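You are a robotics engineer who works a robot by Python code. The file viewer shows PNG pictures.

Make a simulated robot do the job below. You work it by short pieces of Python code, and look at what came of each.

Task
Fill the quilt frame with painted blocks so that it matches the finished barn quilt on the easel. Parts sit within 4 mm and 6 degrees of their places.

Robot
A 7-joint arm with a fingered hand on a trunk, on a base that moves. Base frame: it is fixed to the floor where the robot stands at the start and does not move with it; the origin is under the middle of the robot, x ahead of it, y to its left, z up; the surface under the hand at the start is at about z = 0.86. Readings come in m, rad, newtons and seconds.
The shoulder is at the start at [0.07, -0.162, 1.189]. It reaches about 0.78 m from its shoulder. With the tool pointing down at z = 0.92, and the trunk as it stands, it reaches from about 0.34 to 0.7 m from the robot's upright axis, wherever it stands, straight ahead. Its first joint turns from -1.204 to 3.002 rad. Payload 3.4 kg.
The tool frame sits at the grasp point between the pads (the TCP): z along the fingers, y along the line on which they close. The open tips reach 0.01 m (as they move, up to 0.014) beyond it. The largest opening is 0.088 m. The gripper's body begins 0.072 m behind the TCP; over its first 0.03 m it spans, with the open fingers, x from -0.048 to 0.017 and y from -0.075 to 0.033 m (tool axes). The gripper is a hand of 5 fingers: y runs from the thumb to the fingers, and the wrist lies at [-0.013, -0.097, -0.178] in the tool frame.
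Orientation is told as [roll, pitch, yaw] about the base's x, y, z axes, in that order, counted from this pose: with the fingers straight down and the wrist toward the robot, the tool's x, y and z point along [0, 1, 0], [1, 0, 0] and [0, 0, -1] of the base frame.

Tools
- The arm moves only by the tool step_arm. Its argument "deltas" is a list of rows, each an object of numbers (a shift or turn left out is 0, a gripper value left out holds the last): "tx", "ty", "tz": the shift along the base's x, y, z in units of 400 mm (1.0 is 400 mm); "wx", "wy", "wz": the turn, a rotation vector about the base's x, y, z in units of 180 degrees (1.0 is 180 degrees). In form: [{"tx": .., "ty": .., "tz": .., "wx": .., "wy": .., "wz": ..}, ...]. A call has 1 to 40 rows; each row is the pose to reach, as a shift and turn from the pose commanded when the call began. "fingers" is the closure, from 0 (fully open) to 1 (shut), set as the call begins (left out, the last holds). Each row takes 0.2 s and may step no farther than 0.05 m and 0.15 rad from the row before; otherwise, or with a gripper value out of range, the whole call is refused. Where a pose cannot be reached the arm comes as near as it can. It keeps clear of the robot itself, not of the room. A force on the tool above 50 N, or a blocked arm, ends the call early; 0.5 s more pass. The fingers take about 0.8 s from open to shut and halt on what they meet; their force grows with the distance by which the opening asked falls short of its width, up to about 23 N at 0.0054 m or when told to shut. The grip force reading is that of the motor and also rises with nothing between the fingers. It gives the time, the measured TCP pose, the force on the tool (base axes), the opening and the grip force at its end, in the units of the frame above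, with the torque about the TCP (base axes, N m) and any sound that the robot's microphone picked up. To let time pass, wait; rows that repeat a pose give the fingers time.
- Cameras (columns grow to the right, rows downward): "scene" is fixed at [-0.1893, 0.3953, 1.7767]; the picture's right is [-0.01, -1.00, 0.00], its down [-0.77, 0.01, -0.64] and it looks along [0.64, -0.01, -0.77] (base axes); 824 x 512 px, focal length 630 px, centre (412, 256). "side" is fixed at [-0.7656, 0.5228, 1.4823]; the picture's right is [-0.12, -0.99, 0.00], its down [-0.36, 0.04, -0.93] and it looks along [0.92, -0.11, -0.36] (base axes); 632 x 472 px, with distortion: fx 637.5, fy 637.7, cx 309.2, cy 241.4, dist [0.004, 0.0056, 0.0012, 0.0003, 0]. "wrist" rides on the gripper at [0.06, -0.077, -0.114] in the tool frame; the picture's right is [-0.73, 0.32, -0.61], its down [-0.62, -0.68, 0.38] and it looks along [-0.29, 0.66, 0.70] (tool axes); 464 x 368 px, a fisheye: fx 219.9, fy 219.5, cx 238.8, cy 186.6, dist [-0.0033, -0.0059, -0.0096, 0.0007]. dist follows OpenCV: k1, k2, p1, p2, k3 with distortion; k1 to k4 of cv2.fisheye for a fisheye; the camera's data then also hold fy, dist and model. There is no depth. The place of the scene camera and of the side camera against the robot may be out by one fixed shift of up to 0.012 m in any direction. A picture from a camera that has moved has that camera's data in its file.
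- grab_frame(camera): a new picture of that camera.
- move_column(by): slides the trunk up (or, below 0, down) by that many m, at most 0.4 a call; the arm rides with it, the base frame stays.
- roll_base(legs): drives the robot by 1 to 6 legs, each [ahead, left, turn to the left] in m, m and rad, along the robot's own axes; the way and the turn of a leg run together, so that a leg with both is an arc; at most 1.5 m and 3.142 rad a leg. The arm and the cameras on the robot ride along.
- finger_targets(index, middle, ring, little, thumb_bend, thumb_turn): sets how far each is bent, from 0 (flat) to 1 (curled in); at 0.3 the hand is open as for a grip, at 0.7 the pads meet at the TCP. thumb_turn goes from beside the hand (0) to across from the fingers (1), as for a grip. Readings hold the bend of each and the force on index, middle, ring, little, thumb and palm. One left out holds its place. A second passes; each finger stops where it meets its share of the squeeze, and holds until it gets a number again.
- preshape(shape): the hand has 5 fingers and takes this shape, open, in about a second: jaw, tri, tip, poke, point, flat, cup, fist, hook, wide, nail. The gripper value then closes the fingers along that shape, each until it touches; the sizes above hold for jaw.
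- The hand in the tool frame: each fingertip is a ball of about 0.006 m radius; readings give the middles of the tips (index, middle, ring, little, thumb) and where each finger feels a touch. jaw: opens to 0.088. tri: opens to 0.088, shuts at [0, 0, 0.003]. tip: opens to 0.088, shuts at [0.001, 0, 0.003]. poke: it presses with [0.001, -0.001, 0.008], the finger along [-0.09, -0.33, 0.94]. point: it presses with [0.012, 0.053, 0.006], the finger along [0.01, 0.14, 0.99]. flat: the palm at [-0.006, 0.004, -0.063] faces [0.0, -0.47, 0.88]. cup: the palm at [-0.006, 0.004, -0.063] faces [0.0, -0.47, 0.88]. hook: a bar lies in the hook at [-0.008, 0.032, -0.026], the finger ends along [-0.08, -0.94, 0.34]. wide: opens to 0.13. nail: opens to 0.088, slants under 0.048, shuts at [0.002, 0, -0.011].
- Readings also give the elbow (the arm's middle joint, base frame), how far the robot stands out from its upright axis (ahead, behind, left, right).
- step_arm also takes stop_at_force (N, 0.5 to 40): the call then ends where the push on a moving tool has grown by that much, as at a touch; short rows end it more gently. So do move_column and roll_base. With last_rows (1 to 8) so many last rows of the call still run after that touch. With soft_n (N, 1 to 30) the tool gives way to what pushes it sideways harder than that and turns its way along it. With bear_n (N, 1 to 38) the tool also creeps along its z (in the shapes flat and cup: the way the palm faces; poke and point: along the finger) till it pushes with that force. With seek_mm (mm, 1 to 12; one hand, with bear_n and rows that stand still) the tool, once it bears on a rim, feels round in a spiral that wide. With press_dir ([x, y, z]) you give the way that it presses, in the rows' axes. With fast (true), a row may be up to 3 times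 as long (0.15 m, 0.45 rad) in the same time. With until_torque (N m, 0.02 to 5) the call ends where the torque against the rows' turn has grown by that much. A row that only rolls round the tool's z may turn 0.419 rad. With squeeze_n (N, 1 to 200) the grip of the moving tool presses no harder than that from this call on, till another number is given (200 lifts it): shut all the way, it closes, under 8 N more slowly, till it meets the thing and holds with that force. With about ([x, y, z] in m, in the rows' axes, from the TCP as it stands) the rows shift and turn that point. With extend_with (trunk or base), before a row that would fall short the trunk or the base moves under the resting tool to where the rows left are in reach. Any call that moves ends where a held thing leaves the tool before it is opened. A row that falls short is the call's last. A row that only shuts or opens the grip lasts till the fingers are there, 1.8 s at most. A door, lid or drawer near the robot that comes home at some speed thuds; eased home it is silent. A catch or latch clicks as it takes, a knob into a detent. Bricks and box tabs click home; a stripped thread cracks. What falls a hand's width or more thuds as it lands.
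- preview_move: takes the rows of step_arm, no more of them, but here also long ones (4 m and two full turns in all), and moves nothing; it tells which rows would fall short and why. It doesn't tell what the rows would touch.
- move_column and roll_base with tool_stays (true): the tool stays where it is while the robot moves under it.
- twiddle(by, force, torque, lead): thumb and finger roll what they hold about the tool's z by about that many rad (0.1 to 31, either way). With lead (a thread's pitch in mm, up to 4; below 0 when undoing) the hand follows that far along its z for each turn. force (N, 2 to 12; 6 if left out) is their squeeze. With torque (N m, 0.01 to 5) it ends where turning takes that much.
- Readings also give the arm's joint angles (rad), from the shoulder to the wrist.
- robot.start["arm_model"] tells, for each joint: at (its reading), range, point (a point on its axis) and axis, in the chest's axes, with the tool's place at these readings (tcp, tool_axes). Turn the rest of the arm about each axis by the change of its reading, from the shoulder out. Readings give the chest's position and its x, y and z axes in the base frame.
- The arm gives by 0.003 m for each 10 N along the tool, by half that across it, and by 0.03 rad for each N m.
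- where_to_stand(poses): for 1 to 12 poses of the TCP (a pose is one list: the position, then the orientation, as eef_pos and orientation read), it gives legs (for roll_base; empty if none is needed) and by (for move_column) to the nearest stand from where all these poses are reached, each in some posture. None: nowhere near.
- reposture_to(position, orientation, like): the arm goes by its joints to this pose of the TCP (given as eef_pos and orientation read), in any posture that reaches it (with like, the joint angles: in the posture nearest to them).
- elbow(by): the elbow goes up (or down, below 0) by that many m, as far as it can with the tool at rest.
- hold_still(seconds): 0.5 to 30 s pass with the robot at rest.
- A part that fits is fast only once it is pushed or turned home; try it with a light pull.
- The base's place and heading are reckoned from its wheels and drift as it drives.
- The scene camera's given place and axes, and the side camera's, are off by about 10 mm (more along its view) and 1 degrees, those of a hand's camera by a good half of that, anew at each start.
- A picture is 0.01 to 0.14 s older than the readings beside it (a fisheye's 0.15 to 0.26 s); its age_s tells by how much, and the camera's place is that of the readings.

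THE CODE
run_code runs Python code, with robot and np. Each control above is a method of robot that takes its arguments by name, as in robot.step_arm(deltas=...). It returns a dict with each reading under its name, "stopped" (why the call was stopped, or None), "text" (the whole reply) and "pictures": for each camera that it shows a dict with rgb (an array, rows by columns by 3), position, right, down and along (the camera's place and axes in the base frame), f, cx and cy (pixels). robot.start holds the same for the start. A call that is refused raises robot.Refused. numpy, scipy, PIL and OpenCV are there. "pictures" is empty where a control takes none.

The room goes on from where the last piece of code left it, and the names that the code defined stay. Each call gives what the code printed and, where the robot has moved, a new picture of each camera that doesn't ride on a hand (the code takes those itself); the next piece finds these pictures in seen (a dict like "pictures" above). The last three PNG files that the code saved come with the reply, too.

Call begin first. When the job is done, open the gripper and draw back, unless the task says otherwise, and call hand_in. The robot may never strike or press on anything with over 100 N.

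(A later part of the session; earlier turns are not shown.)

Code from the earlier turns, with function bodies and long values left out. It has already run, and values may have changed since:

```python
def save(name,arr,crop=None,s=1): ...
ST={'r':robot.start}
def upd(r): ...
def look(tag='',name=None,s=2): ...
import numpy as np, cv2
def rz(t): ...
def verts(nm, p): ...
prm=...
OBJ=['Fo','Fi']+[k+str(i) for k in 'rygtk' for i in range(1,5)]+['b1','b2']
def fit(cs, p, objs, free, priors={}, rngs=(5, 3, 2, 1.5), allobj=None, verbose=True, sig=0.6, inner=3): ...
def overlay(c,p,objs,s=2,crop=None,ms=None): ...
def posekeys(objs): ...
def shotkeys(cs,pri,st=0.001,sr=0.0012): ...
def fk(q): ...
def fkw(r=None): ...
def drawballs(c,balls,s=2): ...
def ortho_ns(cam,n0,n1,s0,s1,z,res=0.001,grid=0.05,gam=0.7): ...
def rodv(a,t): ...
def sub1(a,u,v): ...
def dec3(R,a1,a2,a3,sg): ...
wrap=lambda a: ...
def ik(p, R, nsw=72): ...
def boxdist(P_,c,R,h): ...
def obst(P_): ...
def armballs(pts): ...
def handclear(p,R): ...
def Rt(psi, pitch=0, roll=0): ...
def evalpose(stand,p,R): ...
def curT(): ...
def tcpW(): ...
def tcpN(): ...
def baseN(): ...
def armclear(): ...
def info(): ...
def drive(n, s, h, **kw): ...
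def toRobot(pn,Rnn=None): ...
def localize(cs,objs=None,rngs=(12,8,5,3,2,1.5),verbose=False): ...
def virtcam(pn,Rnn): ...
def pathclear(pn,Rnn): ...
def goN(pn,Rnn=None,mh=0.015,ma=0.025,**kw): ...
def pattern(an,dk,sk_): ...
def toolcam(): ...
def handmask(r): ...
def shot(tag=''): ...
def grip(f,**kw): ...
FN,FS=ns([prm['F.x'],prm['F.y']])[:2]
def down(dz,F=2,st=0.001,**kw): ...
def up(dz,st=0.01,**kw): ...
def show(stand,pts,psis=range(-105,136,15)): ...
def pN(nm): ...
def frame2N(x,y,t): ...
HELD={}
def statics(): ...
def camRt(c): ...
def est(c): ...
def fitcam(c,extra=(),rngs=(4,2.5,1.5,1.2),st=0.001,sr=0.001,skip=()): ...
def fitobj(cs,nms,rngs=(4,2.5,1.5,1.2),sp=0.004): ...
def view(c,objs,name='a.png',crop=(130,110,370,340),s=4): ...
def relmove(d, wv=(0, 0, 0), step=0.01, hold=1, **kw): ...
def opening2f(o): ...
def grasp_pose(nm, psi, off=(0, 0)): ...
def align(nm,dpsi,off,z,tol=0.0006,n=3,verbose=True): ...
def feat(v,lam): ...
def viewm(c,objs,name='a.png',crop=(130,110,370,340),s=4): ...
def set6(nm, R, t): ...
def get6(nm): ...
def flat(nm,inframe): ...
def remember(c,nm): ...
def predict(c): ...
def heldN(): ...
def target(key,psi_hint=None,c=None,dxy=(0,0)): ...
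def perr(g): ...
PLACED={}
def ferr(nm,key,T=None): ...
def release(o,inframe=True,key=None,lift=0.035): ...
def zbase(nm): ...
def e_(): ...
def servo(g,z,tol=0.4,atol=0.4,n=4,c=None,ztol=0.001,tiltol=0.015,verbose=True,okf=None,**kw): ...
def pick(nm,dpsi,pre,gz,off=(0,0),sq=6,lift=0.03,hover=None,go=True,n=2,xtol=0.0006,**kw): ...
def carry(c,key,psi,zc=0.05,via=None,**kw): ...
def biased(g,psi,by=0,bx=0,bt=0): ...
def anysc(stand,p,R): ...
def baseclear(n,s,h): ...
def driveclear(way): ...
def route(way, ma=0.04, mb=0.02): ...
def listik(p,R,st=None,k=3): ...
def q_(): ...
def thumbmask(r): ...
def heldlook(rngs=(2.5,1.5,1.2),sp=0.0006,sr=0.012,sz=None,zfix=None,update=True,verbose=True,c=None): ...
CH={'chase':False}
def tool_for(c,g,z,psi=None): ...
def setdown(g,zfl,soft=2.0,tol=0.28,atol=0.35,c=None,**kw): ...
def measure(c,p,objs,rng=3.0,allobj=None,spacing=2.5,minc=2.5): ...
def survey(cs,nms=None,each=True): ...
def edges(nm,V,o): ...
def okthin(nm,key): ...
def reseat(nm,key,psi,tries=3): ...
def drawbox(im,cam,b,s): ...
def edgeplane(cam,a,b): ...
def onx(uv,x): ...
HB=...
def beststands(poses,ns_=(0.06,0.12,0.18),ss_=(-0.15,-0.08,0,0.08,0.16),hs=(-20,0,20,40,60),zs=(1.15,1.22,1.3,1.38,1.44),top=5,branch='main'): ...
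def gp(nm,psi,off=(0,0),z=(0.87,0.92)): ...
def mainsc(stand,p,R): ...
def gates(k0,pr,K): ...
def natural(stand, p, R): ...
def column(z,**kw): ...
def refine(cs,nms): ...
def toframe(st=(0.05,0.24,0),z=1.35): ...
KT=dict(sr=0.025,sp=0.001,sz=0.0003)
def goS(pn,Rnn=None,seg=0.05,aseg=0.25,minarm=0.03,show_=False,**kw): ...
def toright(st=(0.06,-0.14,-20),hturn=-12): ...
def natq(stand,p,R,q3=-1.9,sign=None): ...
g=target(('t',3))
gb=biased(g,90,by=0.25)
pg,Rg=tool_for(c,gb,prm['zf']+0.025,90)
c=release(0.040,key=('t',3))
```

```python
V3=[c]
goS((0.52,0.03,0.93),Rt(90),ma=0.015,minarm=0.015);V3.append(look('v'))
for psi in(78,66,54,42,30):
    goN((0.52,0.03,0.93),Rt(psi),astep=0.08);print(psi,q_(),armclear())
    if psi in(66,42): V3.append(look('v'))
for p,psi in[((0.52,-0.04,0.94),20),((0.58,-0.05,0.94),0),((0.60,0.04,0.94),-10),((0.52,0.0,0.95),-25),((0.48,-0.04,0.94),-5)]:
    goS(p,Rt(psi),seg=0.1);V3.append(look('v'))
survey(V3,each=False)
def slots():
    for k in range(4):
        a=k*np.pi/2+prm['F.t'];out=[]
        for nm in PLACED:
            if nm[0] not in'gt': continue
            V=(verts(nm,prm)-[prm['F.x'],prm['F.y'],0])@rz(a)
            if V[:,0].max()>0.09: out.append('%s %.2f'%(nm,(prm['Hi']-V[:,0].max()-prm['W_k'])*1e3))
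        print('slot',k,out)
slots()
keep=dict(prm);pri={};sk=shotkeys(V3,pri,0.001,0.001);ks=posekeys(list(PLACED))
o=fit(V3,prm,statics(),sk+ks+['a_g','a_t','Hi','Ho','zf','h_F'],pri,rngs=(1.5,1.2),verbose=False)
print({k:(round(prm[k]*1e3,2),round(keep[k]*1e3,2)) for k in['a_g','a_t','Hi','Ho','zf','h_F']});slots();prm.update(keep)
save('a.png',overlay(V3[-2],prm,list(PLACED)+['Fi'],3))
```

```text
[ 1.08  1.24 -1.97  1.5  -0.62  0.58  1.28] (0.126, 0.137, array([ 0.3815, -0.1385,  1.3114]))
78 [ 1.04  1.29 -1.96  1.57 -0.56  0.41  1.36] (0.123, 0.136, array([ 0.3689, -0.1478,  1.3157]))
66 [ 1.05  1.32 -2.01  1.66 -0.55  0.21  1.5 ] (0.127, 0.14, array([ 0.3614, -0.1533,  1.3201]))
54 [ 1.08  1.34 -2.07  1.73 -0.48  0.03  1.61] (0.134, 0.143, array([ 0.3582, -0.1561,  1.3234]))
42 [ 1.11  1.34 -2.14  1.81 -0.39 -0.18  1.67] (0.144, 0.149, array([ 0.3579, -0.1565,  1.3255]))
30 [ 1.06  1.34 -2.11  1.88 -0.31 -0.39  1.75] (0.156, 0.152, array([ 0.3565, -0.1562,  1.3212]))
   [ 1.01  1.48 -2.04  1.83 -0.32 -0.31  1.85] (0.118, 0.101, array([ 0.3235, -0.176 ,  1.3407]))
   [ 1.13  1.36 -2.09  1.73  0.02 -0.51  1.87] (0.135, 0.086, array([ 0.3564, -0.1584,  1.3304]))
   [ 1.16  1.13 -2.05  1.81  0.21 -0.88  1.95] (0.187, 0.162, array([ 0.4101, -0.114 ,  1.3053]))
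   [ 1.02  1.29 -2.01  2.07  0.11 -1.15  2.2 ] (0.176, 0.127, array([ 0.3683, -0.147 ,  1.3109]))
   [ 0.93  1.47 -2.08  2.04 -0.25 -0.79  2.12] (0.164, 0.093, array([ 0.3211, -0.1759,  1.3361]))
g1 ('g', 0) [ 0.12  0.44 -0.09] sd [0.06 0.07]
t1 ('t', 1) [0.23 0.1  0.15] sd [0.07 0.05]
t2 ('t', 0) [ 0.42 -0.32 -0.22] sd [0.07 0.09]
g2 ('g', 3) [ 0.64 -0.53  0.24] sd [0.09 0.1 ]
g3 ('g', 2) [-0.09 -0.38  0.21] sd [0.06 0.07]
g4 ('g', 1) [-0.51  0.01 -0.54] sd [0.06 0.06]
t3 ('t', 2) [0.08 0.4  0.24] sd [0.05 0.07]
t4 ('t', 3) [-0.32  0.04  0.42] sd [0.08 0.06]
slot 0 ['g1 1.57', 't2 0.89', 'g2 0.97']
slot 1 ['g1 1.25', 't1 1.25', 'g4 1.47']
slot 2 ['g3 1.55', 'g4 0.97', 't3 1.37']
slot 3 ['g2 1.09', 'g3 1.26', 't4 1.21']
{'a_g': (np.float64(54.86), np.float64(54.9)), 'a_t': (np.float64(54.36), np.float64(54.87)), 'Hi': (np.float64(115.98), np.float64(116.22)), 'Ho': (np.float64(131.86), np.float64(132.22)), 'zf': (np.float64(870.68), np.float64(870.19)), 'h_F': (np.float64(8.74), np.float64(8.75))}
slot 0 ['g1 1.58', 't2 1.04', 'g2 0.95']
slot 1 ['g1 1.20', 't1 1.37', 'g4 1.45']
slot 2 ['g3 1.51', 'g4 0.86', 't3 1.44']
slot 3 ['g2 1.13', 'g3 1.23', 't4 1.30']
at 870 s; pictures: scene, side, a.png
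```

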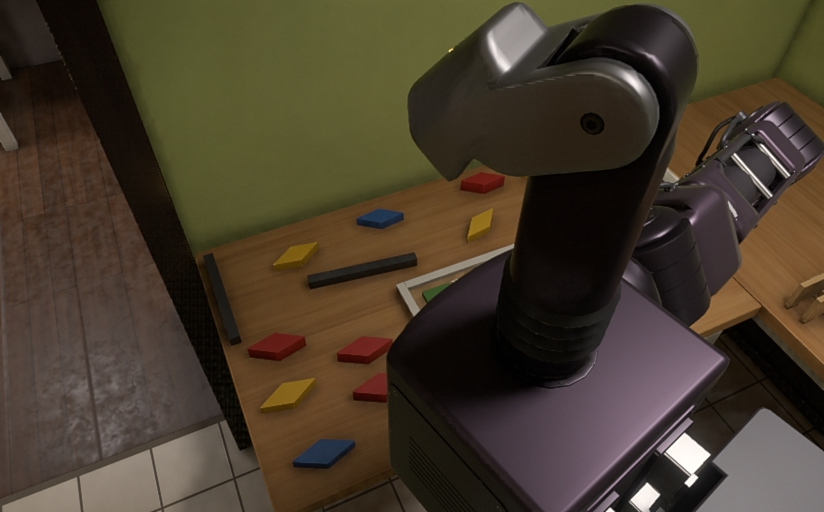

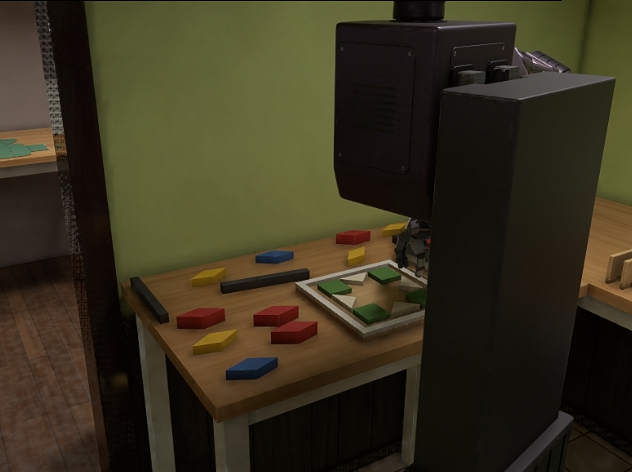

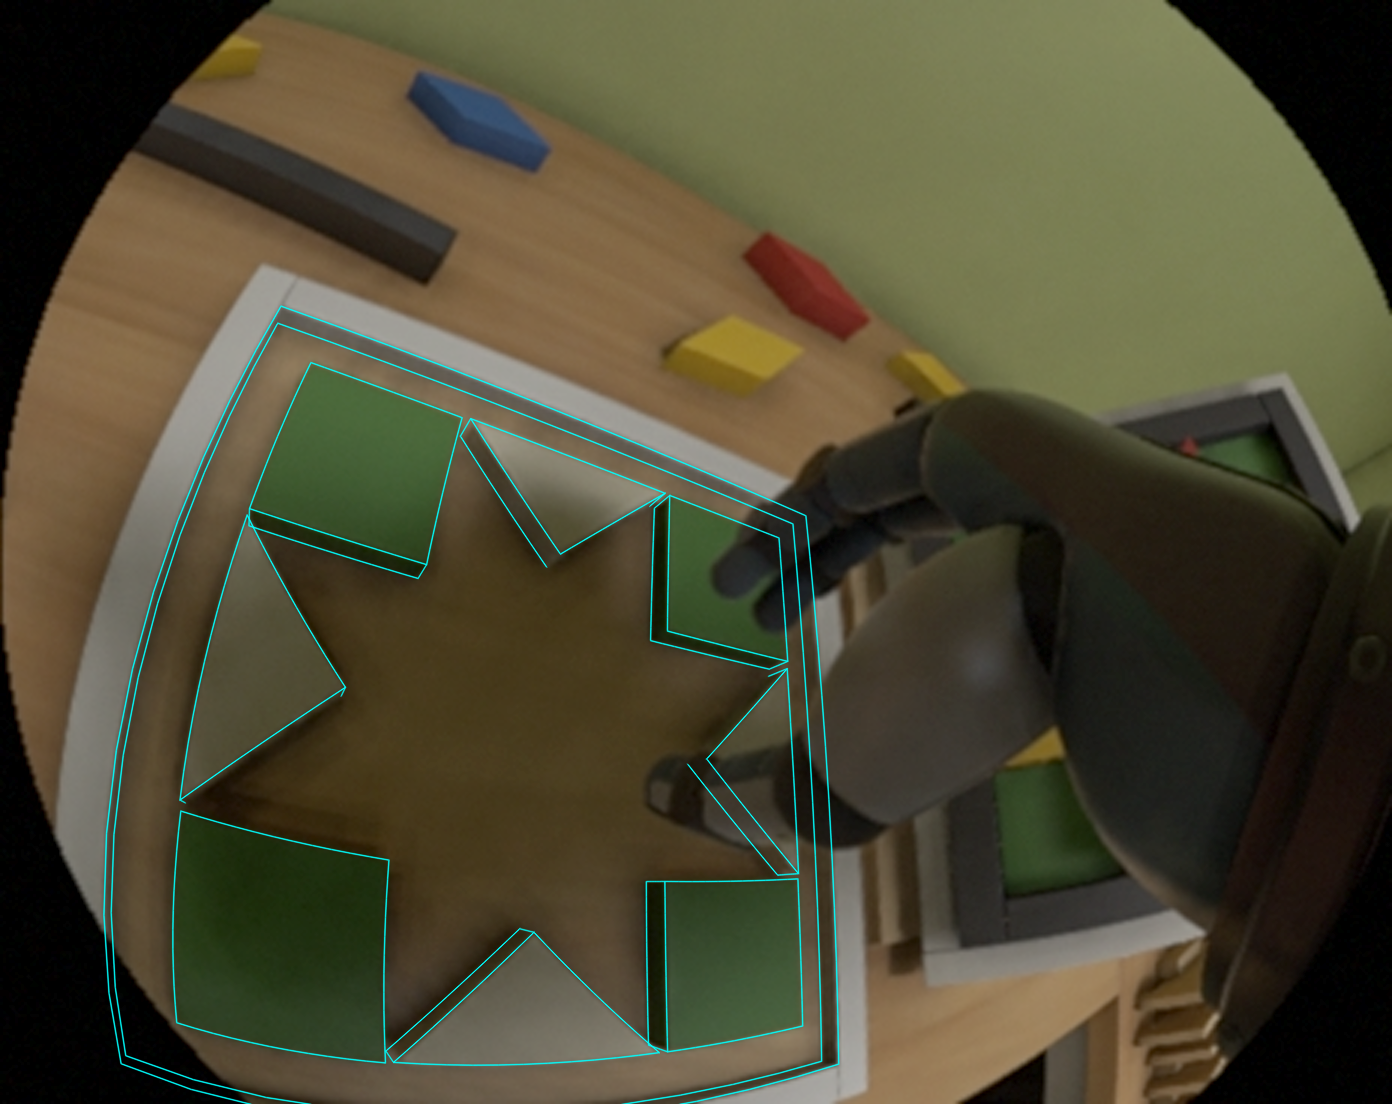

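```python
prm['zf']=0.8704;prm['a_t']=0.0546
k1=pN('k1');print(k1,natural(baseN(),(k1[0],k1[1],0.879),Rt(-8)),natural((*baseN()[:3],1.3),(k1[0],k1[1],0.879),Rt(-8)))
goS((0.6,0.1,0.97),Rt(-5),seg=0.1);column(1.31,tool_stays=True)
c=pick('k1',-90,0.032,0.0203,sq=8,lift=0.05,xtol=0.001)
upd(robot.hold_still(seconds=1));c=heldlook()
viewm(c,['k1'],crop=(0,0,464,368),s=2.5 and 3);
```

```text
[ 0.7157  0.1866 82.2699] (array([ 1.11,  0.47, -2.05,  0.98,  0.58, -0.66,  1.79]), np.float64(0.111), np.float64(0.52), array([0.48, 0.06, 1.24]), 'worst cl', np.float64(0.111)) (array([ 1.27,  0.64, -1.98,  1.33,  0.63, -0.86,  1.71]), np.float64(0.111), np.float64(0.55), array([0.49, 0.02, 1.21]), 'worst cl', np.float64(0.068))
   [ 1.22  1.06 -2.02  1.92  0.29 -1.    1.87] (0.203, 0.231, array([ 0.4289, -0.0972,  1.3105]))
  aligned [ 0.3  0.3 -0.5] [ 0.2 -0.1  0.1]
  at grasp 0 [-0.6  0.6  0. ] ff [0.0, 0.0, 0.0, 0.1, 0.0, 0.0]
  closed 0.0135 [4.3, 3.4, 0.0, 0.0, 7.6, 0.0] moved [-1.9  0.4  0.7] 122 0.26 touch [[0.0081, 0.0068, 0.0031], [-0.0071, 0.0085, 0.0038], None, None, [0.0, -0.0116, 0.002]]
held k1 cam 226 0.11 obj 97 0.13 slip(tool) [-0.1 -0.4 -0.2] [ 0.1 -0.3  0.5] in tool [-0.5 -2.  20.2] pose [ 0.7131  0.1867 82.3516] z 0.9094 tilt [0.1 0.3] ff [4.0, 3.4, 0.0, 0.1, 7.5, 0.1] open 0.0133
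held k1 cam 220 0.11 obj 97 0.1 slip(tool) [-0.  -0.1 -0.1] [ 0.2 -0.   0. ] in tool [-0.5 -2.1 20.2] pose [ 0.713   0.1868 82.3186] z 0.9094 tilt [0.2 0.4] ff [4.2, 3.3, 0.0, 0.1, 7.3, 0.1] open 0.0133
at 890 s; pictures: scene, side, a.png
```

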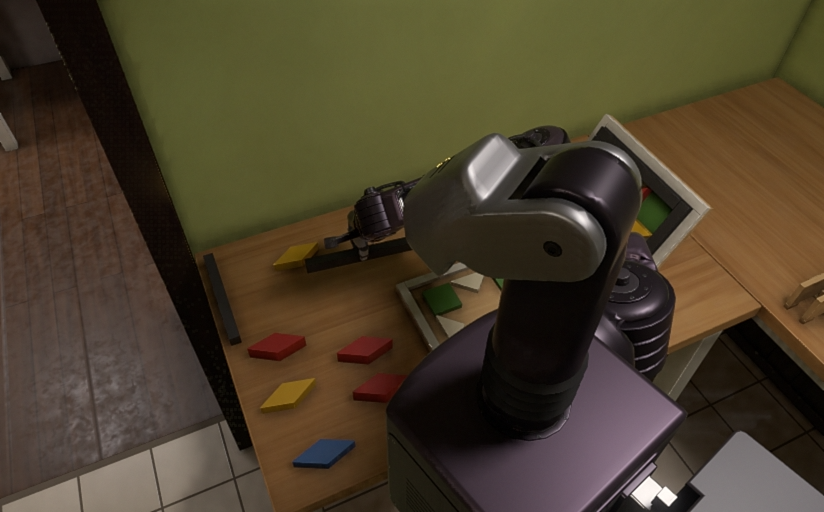

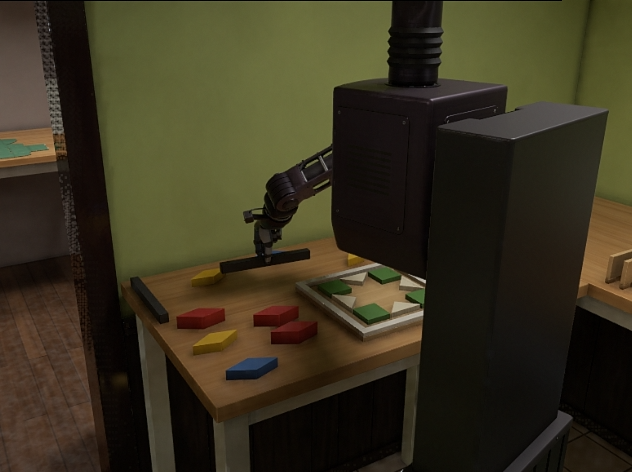

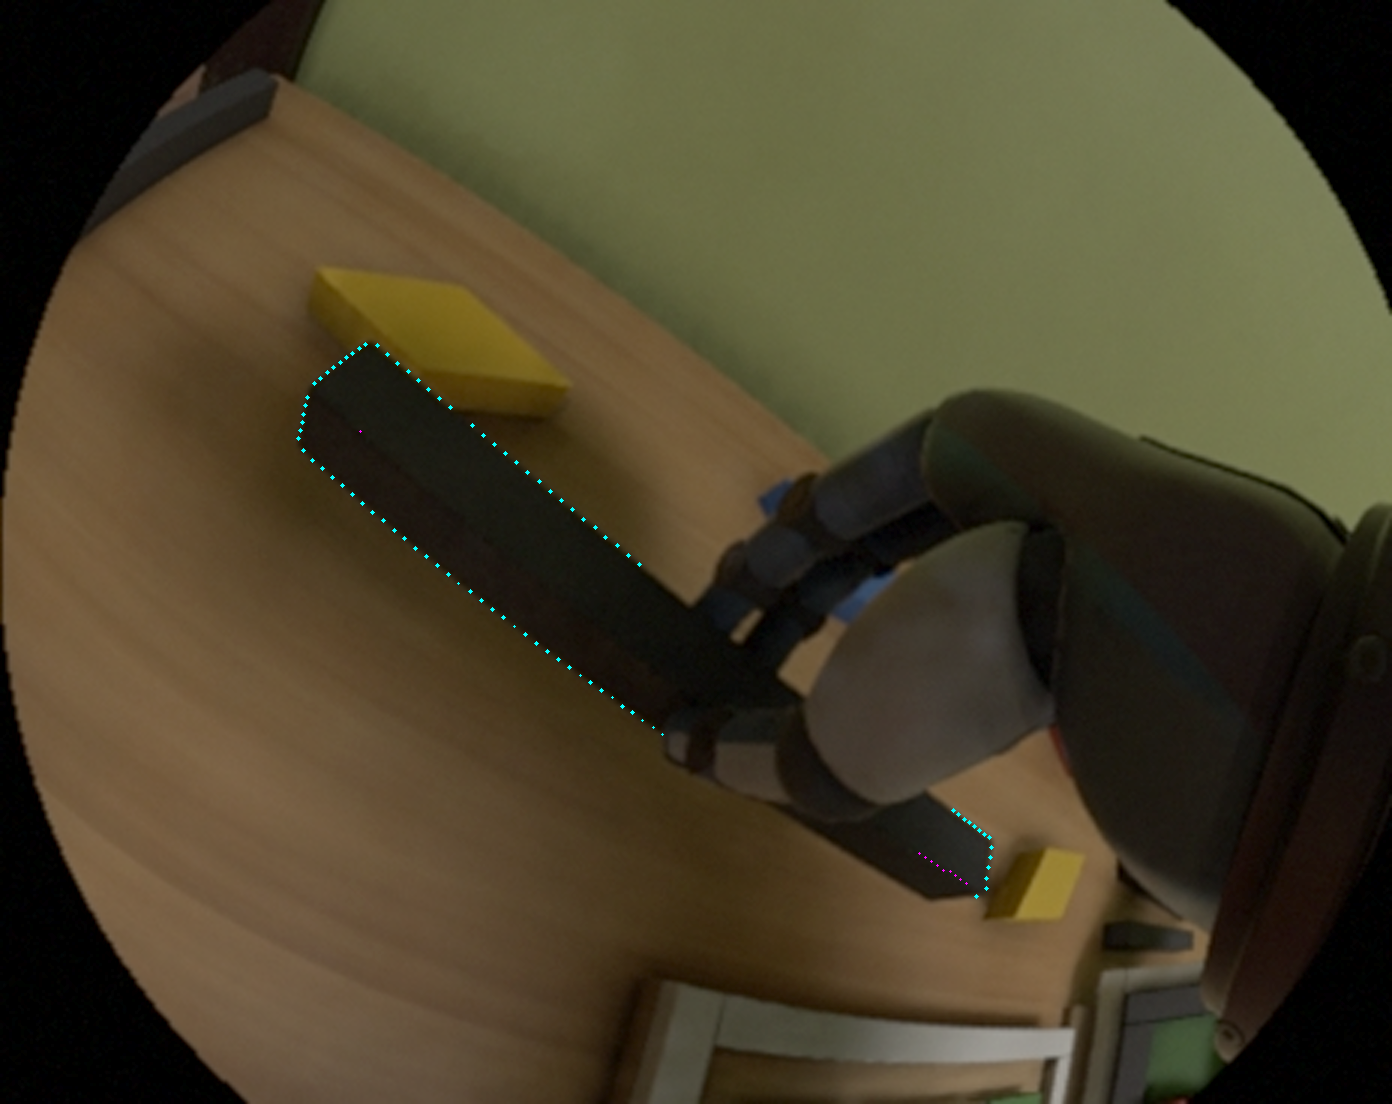

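```python
_gates1=gates
def gates(k0,pr,K):
    g_=_gates1(k0,pr,K)
    if k0=='k':
        I_=pr.mean(-1);Ii=np.roll(I_,7,1);Io=np.roll(I_,-7,1)
        ph=feat(pr,0.0);ci=np.linalg.norm(np.roll(ph,7,1)-[0.1,0.1,0],axis=-1)
        g_=np.where((K==0)[:,None],np.maximum(g_,np.clip((np.log((Io+4)/(Ii+4))-0.2)/0.2,0,1)*(Ii<40)*(ci<0.45)),g_)
    return g_
def slotinfo(k):
    a=k*np.pi/2+prm['F.t'];m=0
    for nm in PLACED:
        if nm[0] in'gt':
            V=(verts(nm,prm)-[prm['F.x'],prm['F.y'],0])@rz(a);m=max(m,V[:,0].max())
    return m,prm['Hi']
def barstate(k,nm=None):
    nm=nm or HELD['nm'];a=k*np.pi/2+prm['F.t'];V=(verts(nm,prm)-[prm['F.x'],prm['F.y'],prm['zf']])@rz(a);Bv=V[4:];m,Hi=slotinfo(k)
    o=[]
    for sgn in(1,-1):
        E=Bv[Bv[:,1]*sgn>0];o.append([(E[:,0].min()-m)*1e3,(Hi-E[:,0].max())*1e3,E[:,2].mean()*1e3])
    return np.round(np.array(o),2),round((Hi-Bv[:,1].max())*1e3,2)
def bartarget(k,out=0.0):
    m,Hi=slotinfo(k);R=rz(k*np.pi/2)[:2,:2];return frame2N(*(R@[(m+Hi)/2+out*1e-3,0.0097]),k*np.pi/2+np.pi/2)
CH['chase']=True;KB=dict(sp=0.0006,sr=0.006,sz=0.0003)
g=bartarget(0,0.4);pg,Rg=tool_for(c,g,prm['zf']+0.04,0)
goS(pg,Rg,seg=0.08);c=heldlook(**KB)
c,e=servo(g,prm['zf']+0.016,n=3,tol=0.8,atol=0.4,c=c,**KB)
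c,e=servo(g,prm['zf']+0.013,n=10,tol=0.45,atol=0.2,ztol=0.0008,tiltol=0.007,c=c,**KB)
print(barstate(0),q_(),armclear())
viewm(c,OBJ,crop=(0,0,464,368),s=3);
```

```text
[ 1.32  1.27 -2.01  1.85  0.42 -0.72  1.55] (0.148, 0.147, array([ 0.3864, -0.1407,  1.2681]))
held k1 cam 647 0.16 obj 71 0.43 slip(tool) [ 0.2 -0.8  0.1] [-0.1 -0.5 -0.8] in tool [-0.3 -2.9 20.3] pose [ 0.6243  0.0244 90.8164] z 0.91 tilt [0. 0.] ff [4.3, 3.6, 0.1, 0.1, 7.9, 0.0] open 0.0148
  servo 4 (-1.03 0.11 0.86|23.6) (2.64 0.91 -0.26|0.7) (0.23 -0.90 0.27|-0.4) NOT CONVERGED tilt [0.3 0.4] F [0.17, 0.14, -0.46] in tool [-0.5 -1.8 20.3]
  servo 6 (0.23 -0.90 0.27|2.6) (-0.66 0.82 0.36|0.4) (-0.45 -0.77 -0.09|0.0) (-1.26 -0.03 -0.15|0.2) (-1.18 0.01 -0.12|0.1) (0.09 -0.04 -0.07|-0.5) tilt [ 0.2 -0.1] F [-0.21, -0.24, -0.33] in tool [-0.6 -1.8 20.3]
(array([[ 1.09, -0.14, 12.71],
       [ 0.83,  0.12, 12.23]]), np.float64(1.87)) [ 1.22  1.23 -1.98  1.79  0.31 -0.7   1.67] (0.14, 0.141, array([ 0.3935, -0.1325,  1.2531]))
at 902 s; pictures: scene, side, a.png
```

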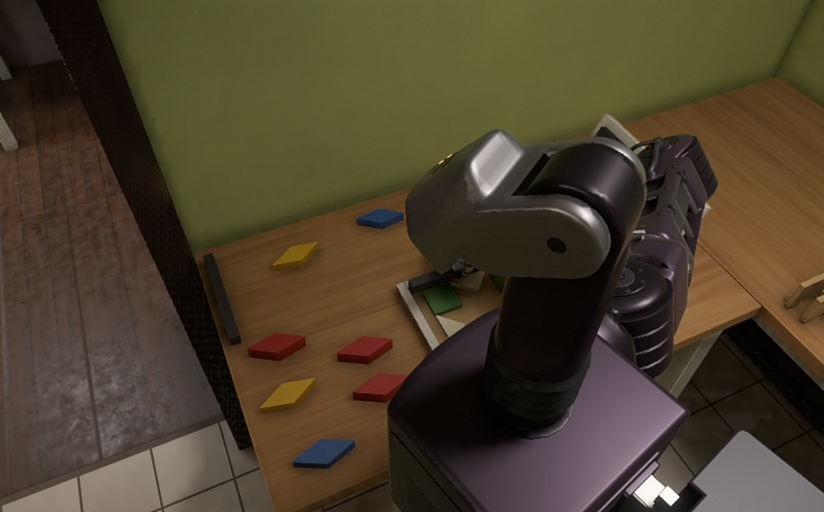

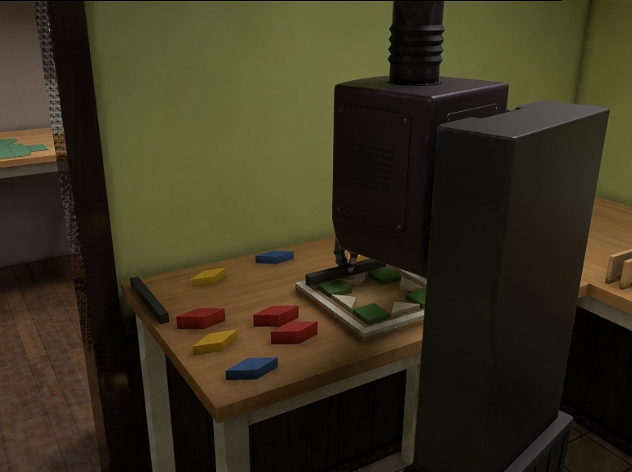

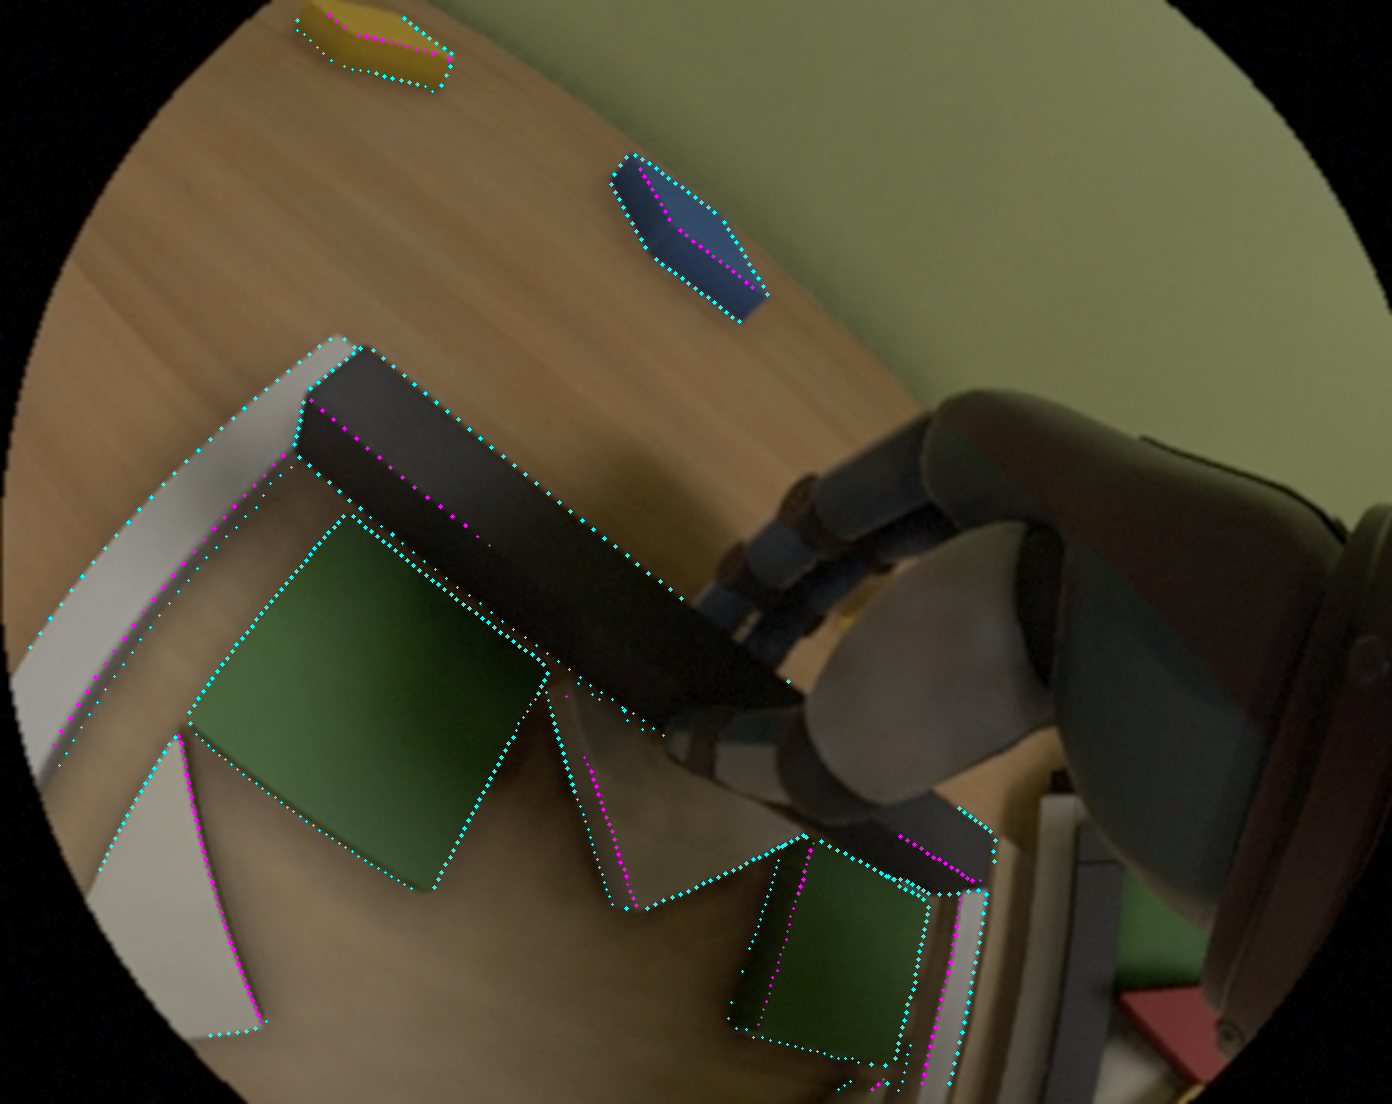

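```python
import inspect
info()
```

```text
t 902.0 tcpN [0.627  0.0249 0.9028] rpy [ 0.4 -0.7 -1.4] F [-0.7, 0.1, -1.4] open 0.014 ff [4.4, 2.9, 0.0, 0.0, 7.4, 0.0] q [1.215, 1.225, -1.984, 1.789, 0.311, -0.705, 1.667] clear (0.14, 0.141, array([ 0.3935, -0.1325,  1.2531])) base [ 0.096  0.25  15.048  1.31 ]
at 902 s; pictures: none, as the robot has not moved
```

```python
c=heldlook(**KB);print(barstate(0))
r=down(0.0085,1.2,0.002);print(r['stopped'],r['force'] if 'force' in r else None)
c=heldlook(**KB);print(barstate(0));info()
```

```text
held k1 cam 606 0.16 obj 127 0.15 slip(tool) [ 0. -0.  0.] [0.1 0.  0. ] in tool [-0.6 -1.8 20.4] pose [ 0.6254  0.0242 89.8825] z 0.8829 tilt [ 0.3 -0.2] ff [4.4, 2.9, 0.0, 0.0, 7.4, 0.0] open 0.014
(array([[ 1.08, -0.13, 12.82],
       [ 0.81,  0.13, 12.22]]), np.float64(1.89))
STOPPED: stopped in row 3: the force on the tool changed by as much as was asked; the commanded pose now lies on the row's line, as far along as the tool got
stopped in row 3: the force on the tool changed by as much as was asked; the commanded pose now lies on the row's line, as far along as the tool got [-0.3, 0.3, -0.5]
held k1 cam 636 0.18 obj 112 0.1 slip(tool) [-0.1 -0.2 -0. ] [ 0.  -0.2 -0.1] in tool [-0.8 -1.9 20.3] pose [ 0.6251  0.0242 90.0385] z 0.8804 tilt [0.2 0.1] ff [4.5, 3.0, 0.0, 0.1, 7.5, 0.1] open 0.014
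(array([[ 0.43,  0.52,  9.86],
       [ 0.74,  0.21, 10.12]]), np.float64(1.94))
t 904.2 tcpN [0.6266 0.025  0.901 ] rpy [ 0.4 -0.7 -1.4] F [0.8, 0.1, -0.5] open 0.014 ff [4.5, 3.0, 0.0, 0.1, 7.5, 0.1] q [1.206, 1.222, -1.981, 1.782, 0.304, -0.702, 1.674] clear (0.14, 0.141, array([ 0.3938, -0.132 ,  1.2518])) base [ 0.096  0.25  15.048  1.31 ]
at 904 s; pictures: scene, side
```

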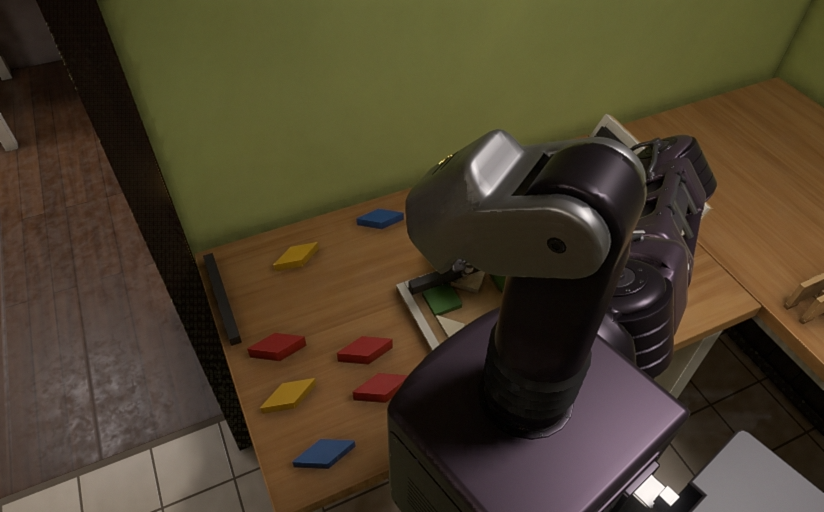

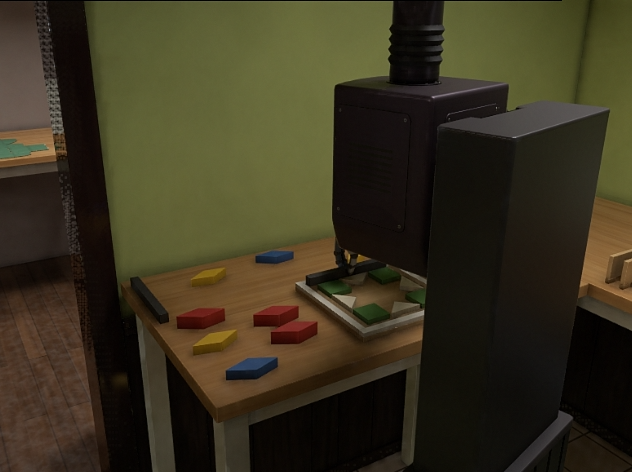

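```python
r=down(0.0065,2.0,0.0015);print(r['stopped'],r['force'])
c=heldlook(**KB);print(barstate(0));info()
r=upd(robot.hold_still(seconds=0.6));print(r.get('mean force'))
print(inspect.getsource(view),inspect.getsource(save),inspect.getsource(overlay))
```

```text
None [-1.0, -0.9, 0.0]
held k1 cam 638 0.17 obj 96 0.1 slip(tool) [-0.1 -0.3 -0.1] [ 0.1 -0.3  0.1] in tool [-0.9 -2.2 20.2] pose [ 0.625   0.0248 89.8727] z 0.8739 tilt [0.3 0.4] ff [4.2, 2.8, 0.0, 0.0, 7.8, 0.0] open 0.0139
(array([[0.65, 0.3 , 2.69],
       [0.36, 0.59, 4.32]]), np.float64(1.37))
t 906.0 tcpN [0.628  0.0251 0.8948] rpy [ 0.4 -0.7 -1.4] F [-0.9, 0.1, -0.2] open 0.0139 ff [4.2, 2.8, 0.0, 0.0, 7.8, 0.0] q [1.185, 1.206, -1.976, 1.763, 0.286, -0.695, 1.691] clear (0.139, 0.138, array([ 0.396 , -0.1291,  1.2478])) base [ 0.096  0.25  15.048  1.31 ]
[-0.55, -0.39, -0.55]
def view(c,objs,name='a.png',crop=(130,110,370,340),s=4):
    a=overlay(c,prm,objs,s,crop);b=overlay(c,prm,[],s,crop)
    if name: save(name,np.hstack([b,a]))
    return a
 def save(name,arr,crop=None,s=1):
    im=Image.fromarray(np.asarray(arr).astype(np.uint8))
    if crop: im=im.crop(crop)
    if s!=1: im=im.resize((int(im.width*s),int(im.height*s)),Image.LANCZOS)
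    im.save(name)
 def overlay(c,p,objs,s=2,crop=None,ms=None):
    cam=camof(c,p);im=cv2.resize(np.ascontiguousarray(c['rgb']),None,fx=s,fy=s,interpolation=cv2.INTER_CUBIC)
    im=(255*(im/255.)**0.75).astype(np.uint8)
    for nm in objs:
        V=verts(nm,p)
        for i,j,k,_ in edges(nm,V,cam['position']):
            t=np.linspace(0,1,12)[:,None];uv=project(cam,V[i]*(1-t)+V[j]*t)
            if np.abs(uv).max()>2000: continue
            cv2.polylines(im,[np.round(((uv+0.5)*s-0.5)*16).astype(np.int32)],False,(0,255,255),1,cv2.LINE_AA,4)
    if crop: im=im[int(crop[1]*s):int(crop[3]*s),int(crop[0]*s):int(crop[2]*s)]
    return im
at 907 s; pictures: scene, side
```

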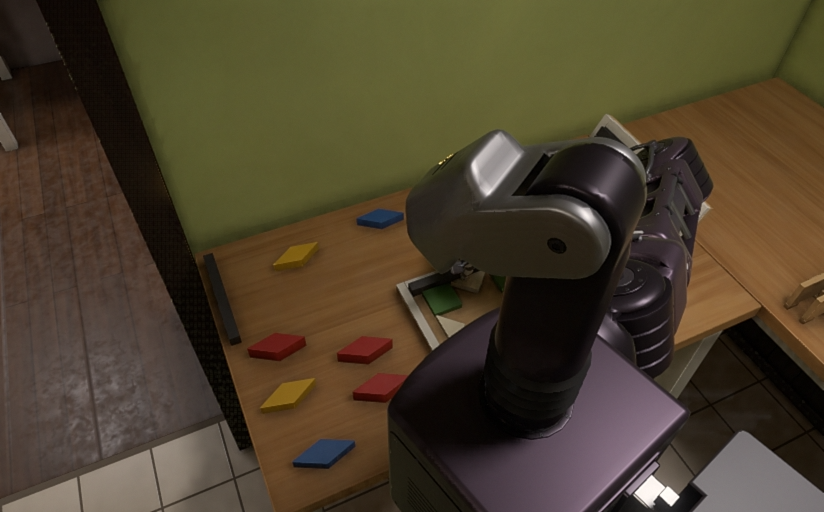

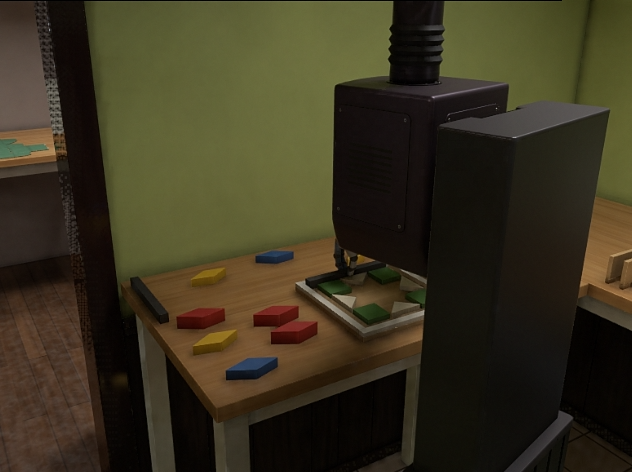

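```python
grip(1.0,squeeze_n=2.0);upd(robot.hold_still(seconds=0.6))
c=heldlook(sp=.001,sr=.01);print(barstate(0))
c2=release(0.026,key=('k',0))
print(barstate(0,'k1'))
view(c2,['F']+list(PLACED),crop=(60,40,440,340),s=2)
survey([c2],each=False)
```

```text
held k1 cam 666 0.21 obj 96 0.09 slip(tool) [ 0.9 -0.7 -0.5] [0.1 1.  0.8] in tool [ 0.  -2.9 19.7] pose [ 0.6245  0.0258 89.086 ] z 0.8745 tilt [ 0.4 -0.6] ff [1.4, 0.9, 0.1, 0.0, 2.4, 0.1] open 0.0154
(array([[ 1.59, -0.64,  5.18],
       [-1.58,  2.54,  2.99]]), np.float64(0.25))
  released ff [0.0, 0.1, 0.1, 0.1, 0.1, 0.1] open 0.0269
  shift on release [ 0.54 -0.37  0.82] after lift [ 0.66 -0.31  0.9 ] 106 0.09
  error [0.41 1.17 0.04]
(array([[0.6 , 0.35, 0.  ],
       [0.72, 0.22, 0.  ]]), np.float64(0.67))
Traceback (most recent call last):
  File "code95", line 5, in <module>
    view(c2,['F']+list(PLACED),crop=(60,40,440,340),s=2)
    ~~~~^^^^^^^^^^^^^^^^^^^^^^^^^^^^^^^^^^^^^^^^^^^^^^^^
  File "code31", line 25, in view
    a=overlay(c,prm,objs,s,crop);b=overlay(c,prm,[],s,crop)
  File "code13", line 118, in overlay
    V=verts(nm,p)
TypeError: object of type 'NoneType' has no len()
at 913 s; pictures: scene, side
```

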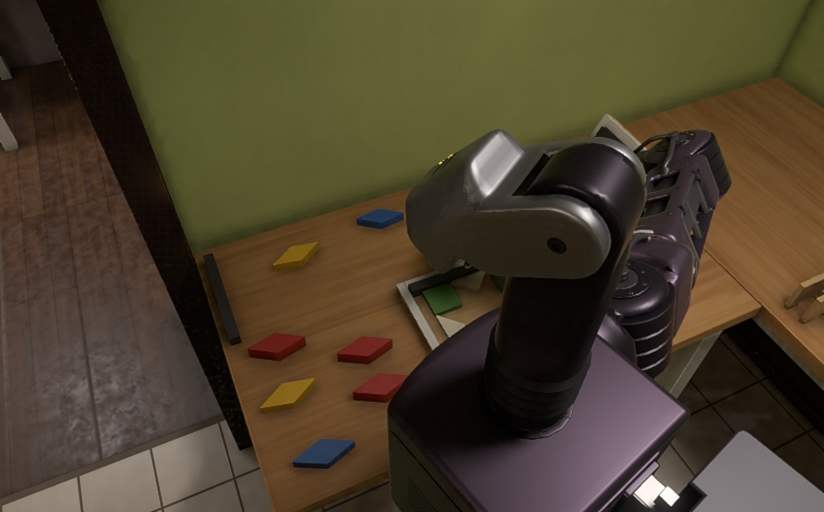

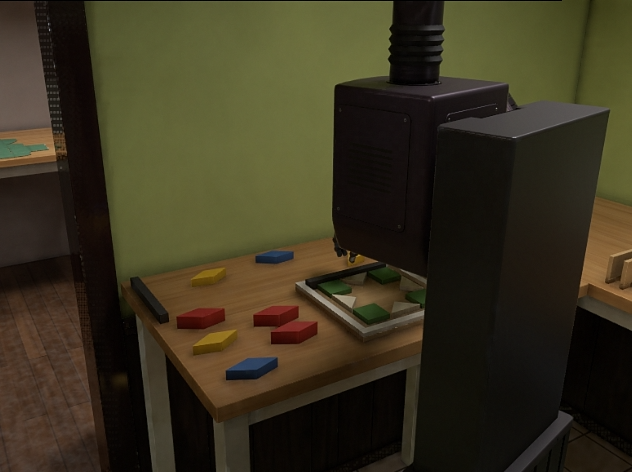

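```python
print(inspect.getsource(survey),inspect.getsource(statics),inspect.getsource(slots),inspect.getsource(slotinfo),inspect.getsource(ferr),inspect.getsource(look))
print(list(OBJ) if not isinstance(OBJ,dict) else OBJ.keys())
survey([c2],each=False)
view(c2,list(PLACED),crop=(60,40,440,340),s=2)
```

```text
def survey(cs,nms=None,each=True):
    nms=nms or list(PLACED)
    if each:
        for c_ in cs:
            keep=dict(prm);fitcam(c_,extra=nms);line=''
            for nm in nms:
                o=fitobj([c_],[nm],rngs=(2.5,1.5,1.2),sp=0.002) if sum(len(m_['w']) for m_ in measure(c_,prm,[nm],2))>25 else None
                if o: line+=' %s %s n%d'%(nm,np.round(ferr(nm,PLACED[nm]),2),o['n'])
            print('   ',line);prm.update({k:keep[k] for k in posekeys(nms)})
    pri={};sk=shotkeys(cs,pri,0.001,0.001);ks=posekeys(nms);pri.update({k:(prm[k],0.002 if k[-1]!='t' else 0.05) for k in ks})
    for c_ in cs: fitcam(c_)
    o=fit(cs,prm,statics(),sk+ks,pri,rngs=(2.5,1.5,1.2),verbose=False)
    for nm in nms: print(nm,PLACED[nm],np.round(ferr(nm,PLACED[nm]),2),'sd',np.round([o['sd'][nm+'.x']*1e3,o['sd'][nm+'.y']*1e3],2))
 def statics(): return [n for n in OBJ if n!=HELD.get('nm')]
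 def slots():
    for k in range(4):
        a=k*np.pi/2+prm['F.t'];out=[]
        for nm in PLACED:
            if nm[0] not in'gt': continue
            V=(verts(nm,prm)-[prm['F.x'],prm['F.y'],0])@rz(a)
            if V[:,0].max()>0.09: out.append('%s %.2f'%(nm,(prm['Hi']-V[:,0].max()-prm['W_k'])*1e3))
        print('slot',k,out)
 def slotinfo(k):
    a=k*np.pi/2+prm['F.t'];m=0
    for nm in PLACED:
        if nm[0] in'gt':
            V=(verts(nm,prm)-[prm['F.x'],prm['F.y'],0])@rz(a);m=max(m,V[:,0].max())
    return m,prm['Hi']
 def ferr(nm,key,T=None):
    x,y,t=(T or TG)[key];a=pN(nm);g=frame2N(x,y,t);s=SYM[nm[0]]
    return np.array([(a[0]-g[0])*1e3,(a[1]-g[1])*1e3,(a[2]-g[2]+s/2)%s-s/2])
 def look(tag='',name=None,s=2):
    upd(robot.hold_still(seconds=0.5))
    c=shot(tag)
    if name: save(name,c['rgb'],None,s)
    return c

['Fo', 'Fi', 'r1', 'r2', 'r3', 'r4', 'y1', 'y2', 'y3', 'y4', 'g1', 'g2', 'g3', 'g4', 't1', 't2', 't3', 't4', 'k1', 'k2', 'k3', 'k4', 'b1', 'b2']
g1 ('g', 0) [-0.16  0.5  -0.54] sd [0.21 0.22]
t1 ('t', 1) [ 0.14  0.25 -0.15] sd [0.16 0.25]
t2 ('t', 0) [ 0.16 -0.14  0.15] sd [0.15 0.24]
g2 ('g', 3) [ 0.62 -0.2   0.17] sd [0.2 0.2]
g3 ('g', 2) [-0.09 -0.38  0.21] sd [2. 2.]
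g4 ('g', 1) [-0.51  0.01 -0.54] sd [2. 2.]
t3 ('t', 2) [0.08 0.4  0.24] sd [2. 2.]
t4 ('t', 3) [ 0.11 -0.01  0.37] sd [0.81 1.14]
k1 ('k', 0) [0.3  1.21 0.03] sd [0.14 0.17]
at 913 s; pictures: a.png
```

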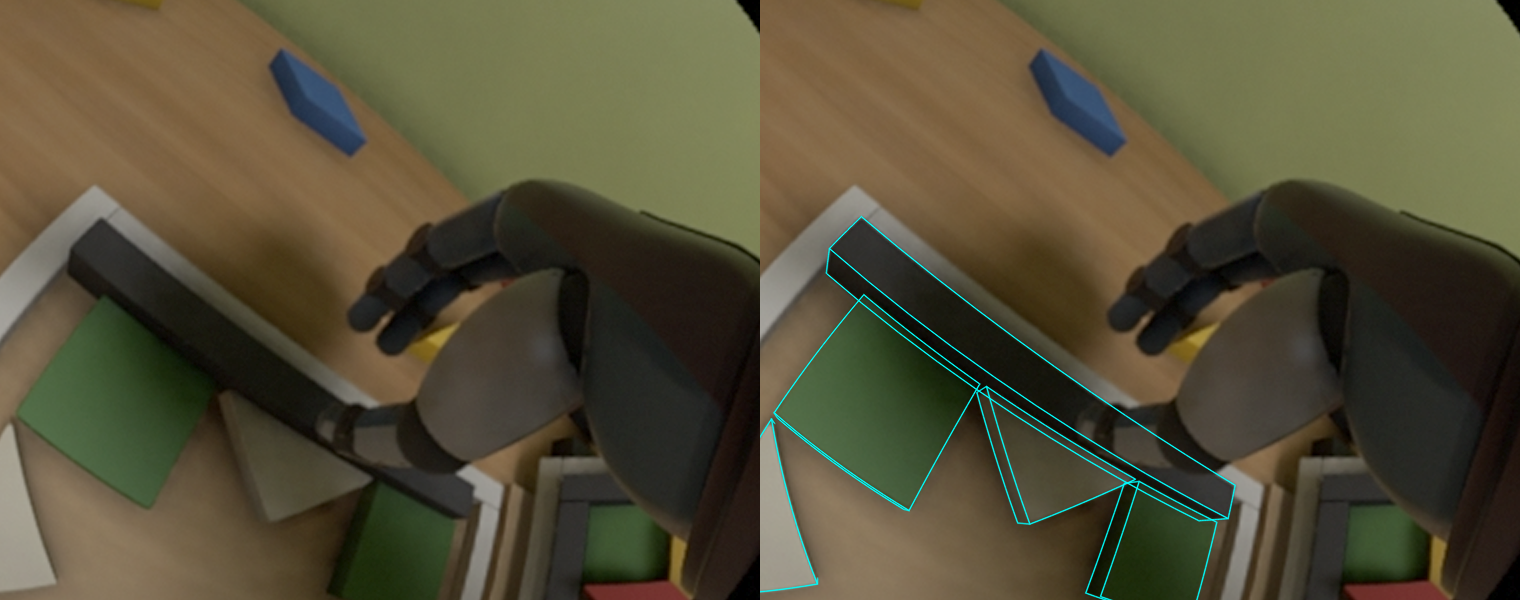

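```python
print(HB)
for nm in OBJ:
    if nm[0]!='F': print(nm,pN(nm))
```

```text
[[-0.0125 -0.0637 -0.134   0.04  ]
 [-0.013  -0.03   -0.09    0.038 ]
 [ 0.062  -0.08   -0.116   0.02  ]
 [ 0.03   -0.07   -0.125   0.013 ]
 [ 0.008   0.034  -0.005   0.008 ]
 [-0.007   0.034  -0.005   0.008 ]
 [ 0.009   0.036  -0.025   0.0095]
 [-0.008   0.036  -0.025   0.0095]
 [ 0.007   0.018  -0.06    0.014 ]
 [-0.03    0.018  -0.06    0.017 ]
 [-0.028   0.018  -0.035   0.014 ]
 [ 0.     -0.031  -0.004   0.009 ]
 [ 0.     -0.036  -0.04    0.014 ]
 [-0.005  -0.02   -0.055   0.026 ]]
r1 [ 0.6136  0.3852 79.848 ]
r2 [ 0.5458  0.2504 82.483 ]
r3 [ 0.4673  0.2525 83.483 ]
r4 [ 0.8374 -0.1383 75.305 ]
y1 [ 0.5184  0.3948 98.728 ]
y2 [  0.8018   0.2913 102.5156]
y3 [  0.7311  -0.076  120.8615]
y4 [ 0.8354 -0.2769 97.3751]
g1 [ 0.5868  0.0835 -0.5829]
g2 [ 0.5875 -0.054  90.128 ]
g3 [ 0.45   -0.054  90.1629]
g4 [ 0.4497  0.0831 89.4101]
t1 [  0.5187   0.0981 -90.1929]
t2 [  0.6019   0.0145 180.1058]
t3 [0.4354 0.0151 0.1904]
t4 [ 0.5186 -0.0685 90.3266]
k1 [ 0.625   0.0255 89.9843]
k2 [ 0.7623  0.4432 -0.3765]
k3 [  0.7695  -0.3318 -92.2403]
k4 [  0.7243  -0.3081 -86.6503]
b1 [ 0.4011  0.3753 85.6251]
b2 [ 0.8303  0.1031 75.5368]
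at 913 s; pictures: none, as the robot has not moved
```

```python
up(0.05,0.015);info()
P=gp('k2',-90)
for st in [(0.2,0.74,-10,1.26),(0.16,0.74,-10,1.26),(0.1,0.7,-10,1.26),(0.06,0.6,0,1.25),(0.06,0.6,-15,1.2)]:
    print(st,round(baseclear(*st[:3]),3),[natural(st,*p) for p in P])
for st in [(0.05,0.5,-15,1.3),(0.06,0.45,0,1.3),(0.06,0.6,-15,1.3)]:
    print(st,'left',natural(st,(FN-0.01,FS+0.106,0.895),Rt(-90)),'\n    right',natural(st,(FN+0.01,FS-0.106,0.895),Rt(-90)))
```

```text
t 914.3 tcpN [0.6266 0.0265 0.9799] rpy [ 0.4 -1.  -1.2] F [0.1, 0.3, 0.0] open 0.0269 ff [0.0, 0.0, 0.0, 0.1, 0.1, 0.0] q [1.377, 1.358, -1.918, 1.97, 0.555, -0.833, 1.412] clear (0.154, 0.169, array([ 0.3685, -0.1541,  1.2818])) base [ 0.096  0.25  15.048  1.31 ]
k2 -90 (0, 0) [0.7623 0.4432] hand clear [np.float64(0.054), np.float64(0.054)]
(0.2, 0.74, -10, 1.26) 0.07 [(array([ 1.32,  0.19, -2.04,  0.73,  1.18, -1.36,  2.16]), np.float64(0.102), np.float64(0.06), array([0.53, 0.48, 1.17]), 'worst cl', np.float64(0.102)), (array([ 1.49,  0.24, -2.16,  0.93,  1.32, -1.39,  2.22]), np.float64(0.102), np.float64(0.02), array([0.53, 0.47, 1.22]), 'worst cl', np.float64(0.102))]
(0.16, 0.74, -10, 1.26) 0.092 [None, None]
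(0.1, 0.7, -10, 1.26) 0.102 [None, None]
(0.06, 0.6, 0, 1.25) 0.078 [None, None]
(0.06, 0.6, -15, 1.2) 0.078 [None, None]
(0.05, 0.5, -15, 1.3) left (array([ 1.31,  0.54, -1.98,  1.29,  0.94, -1.4 ,  2.34]), np.float64(0.127), np.float64(0.02), array([0.3 , 0.13, 1.22]), 'worst cl', np.float64(0.127)) 
    right None
(0.06, 0.45, 0, 1.3) left (array([ 1.43,  0.8 , -2.21,  1.61,  1.02, -1.39,  2.66]), np.float64(0.127), np.float64(0.02), array([0.36, 0.08, 1.25]), 'worst cl', np.float64(0.127)) 
    right (array([ 1.27,  0.98, -2.04,  0.97,  1.08, -1.  ,  1.98]), np.float64(0.127), np.float64(0.41), array([0.31, 0.05, 1.23]), 'worst cl', np.float64(0.122))
(0.06, 0.6, -15, 1.3) left (array([ 1.29,  0.67, -1.95,  1.12,  0.93, -1.22,  2.11]), np.float64(0.127), np.float64(0.19), array([0.28, 0.2 , 1.22]), 'worst cl', np.float64(0.127)) 
    right None
at 914 s; pictures: scene, side
```

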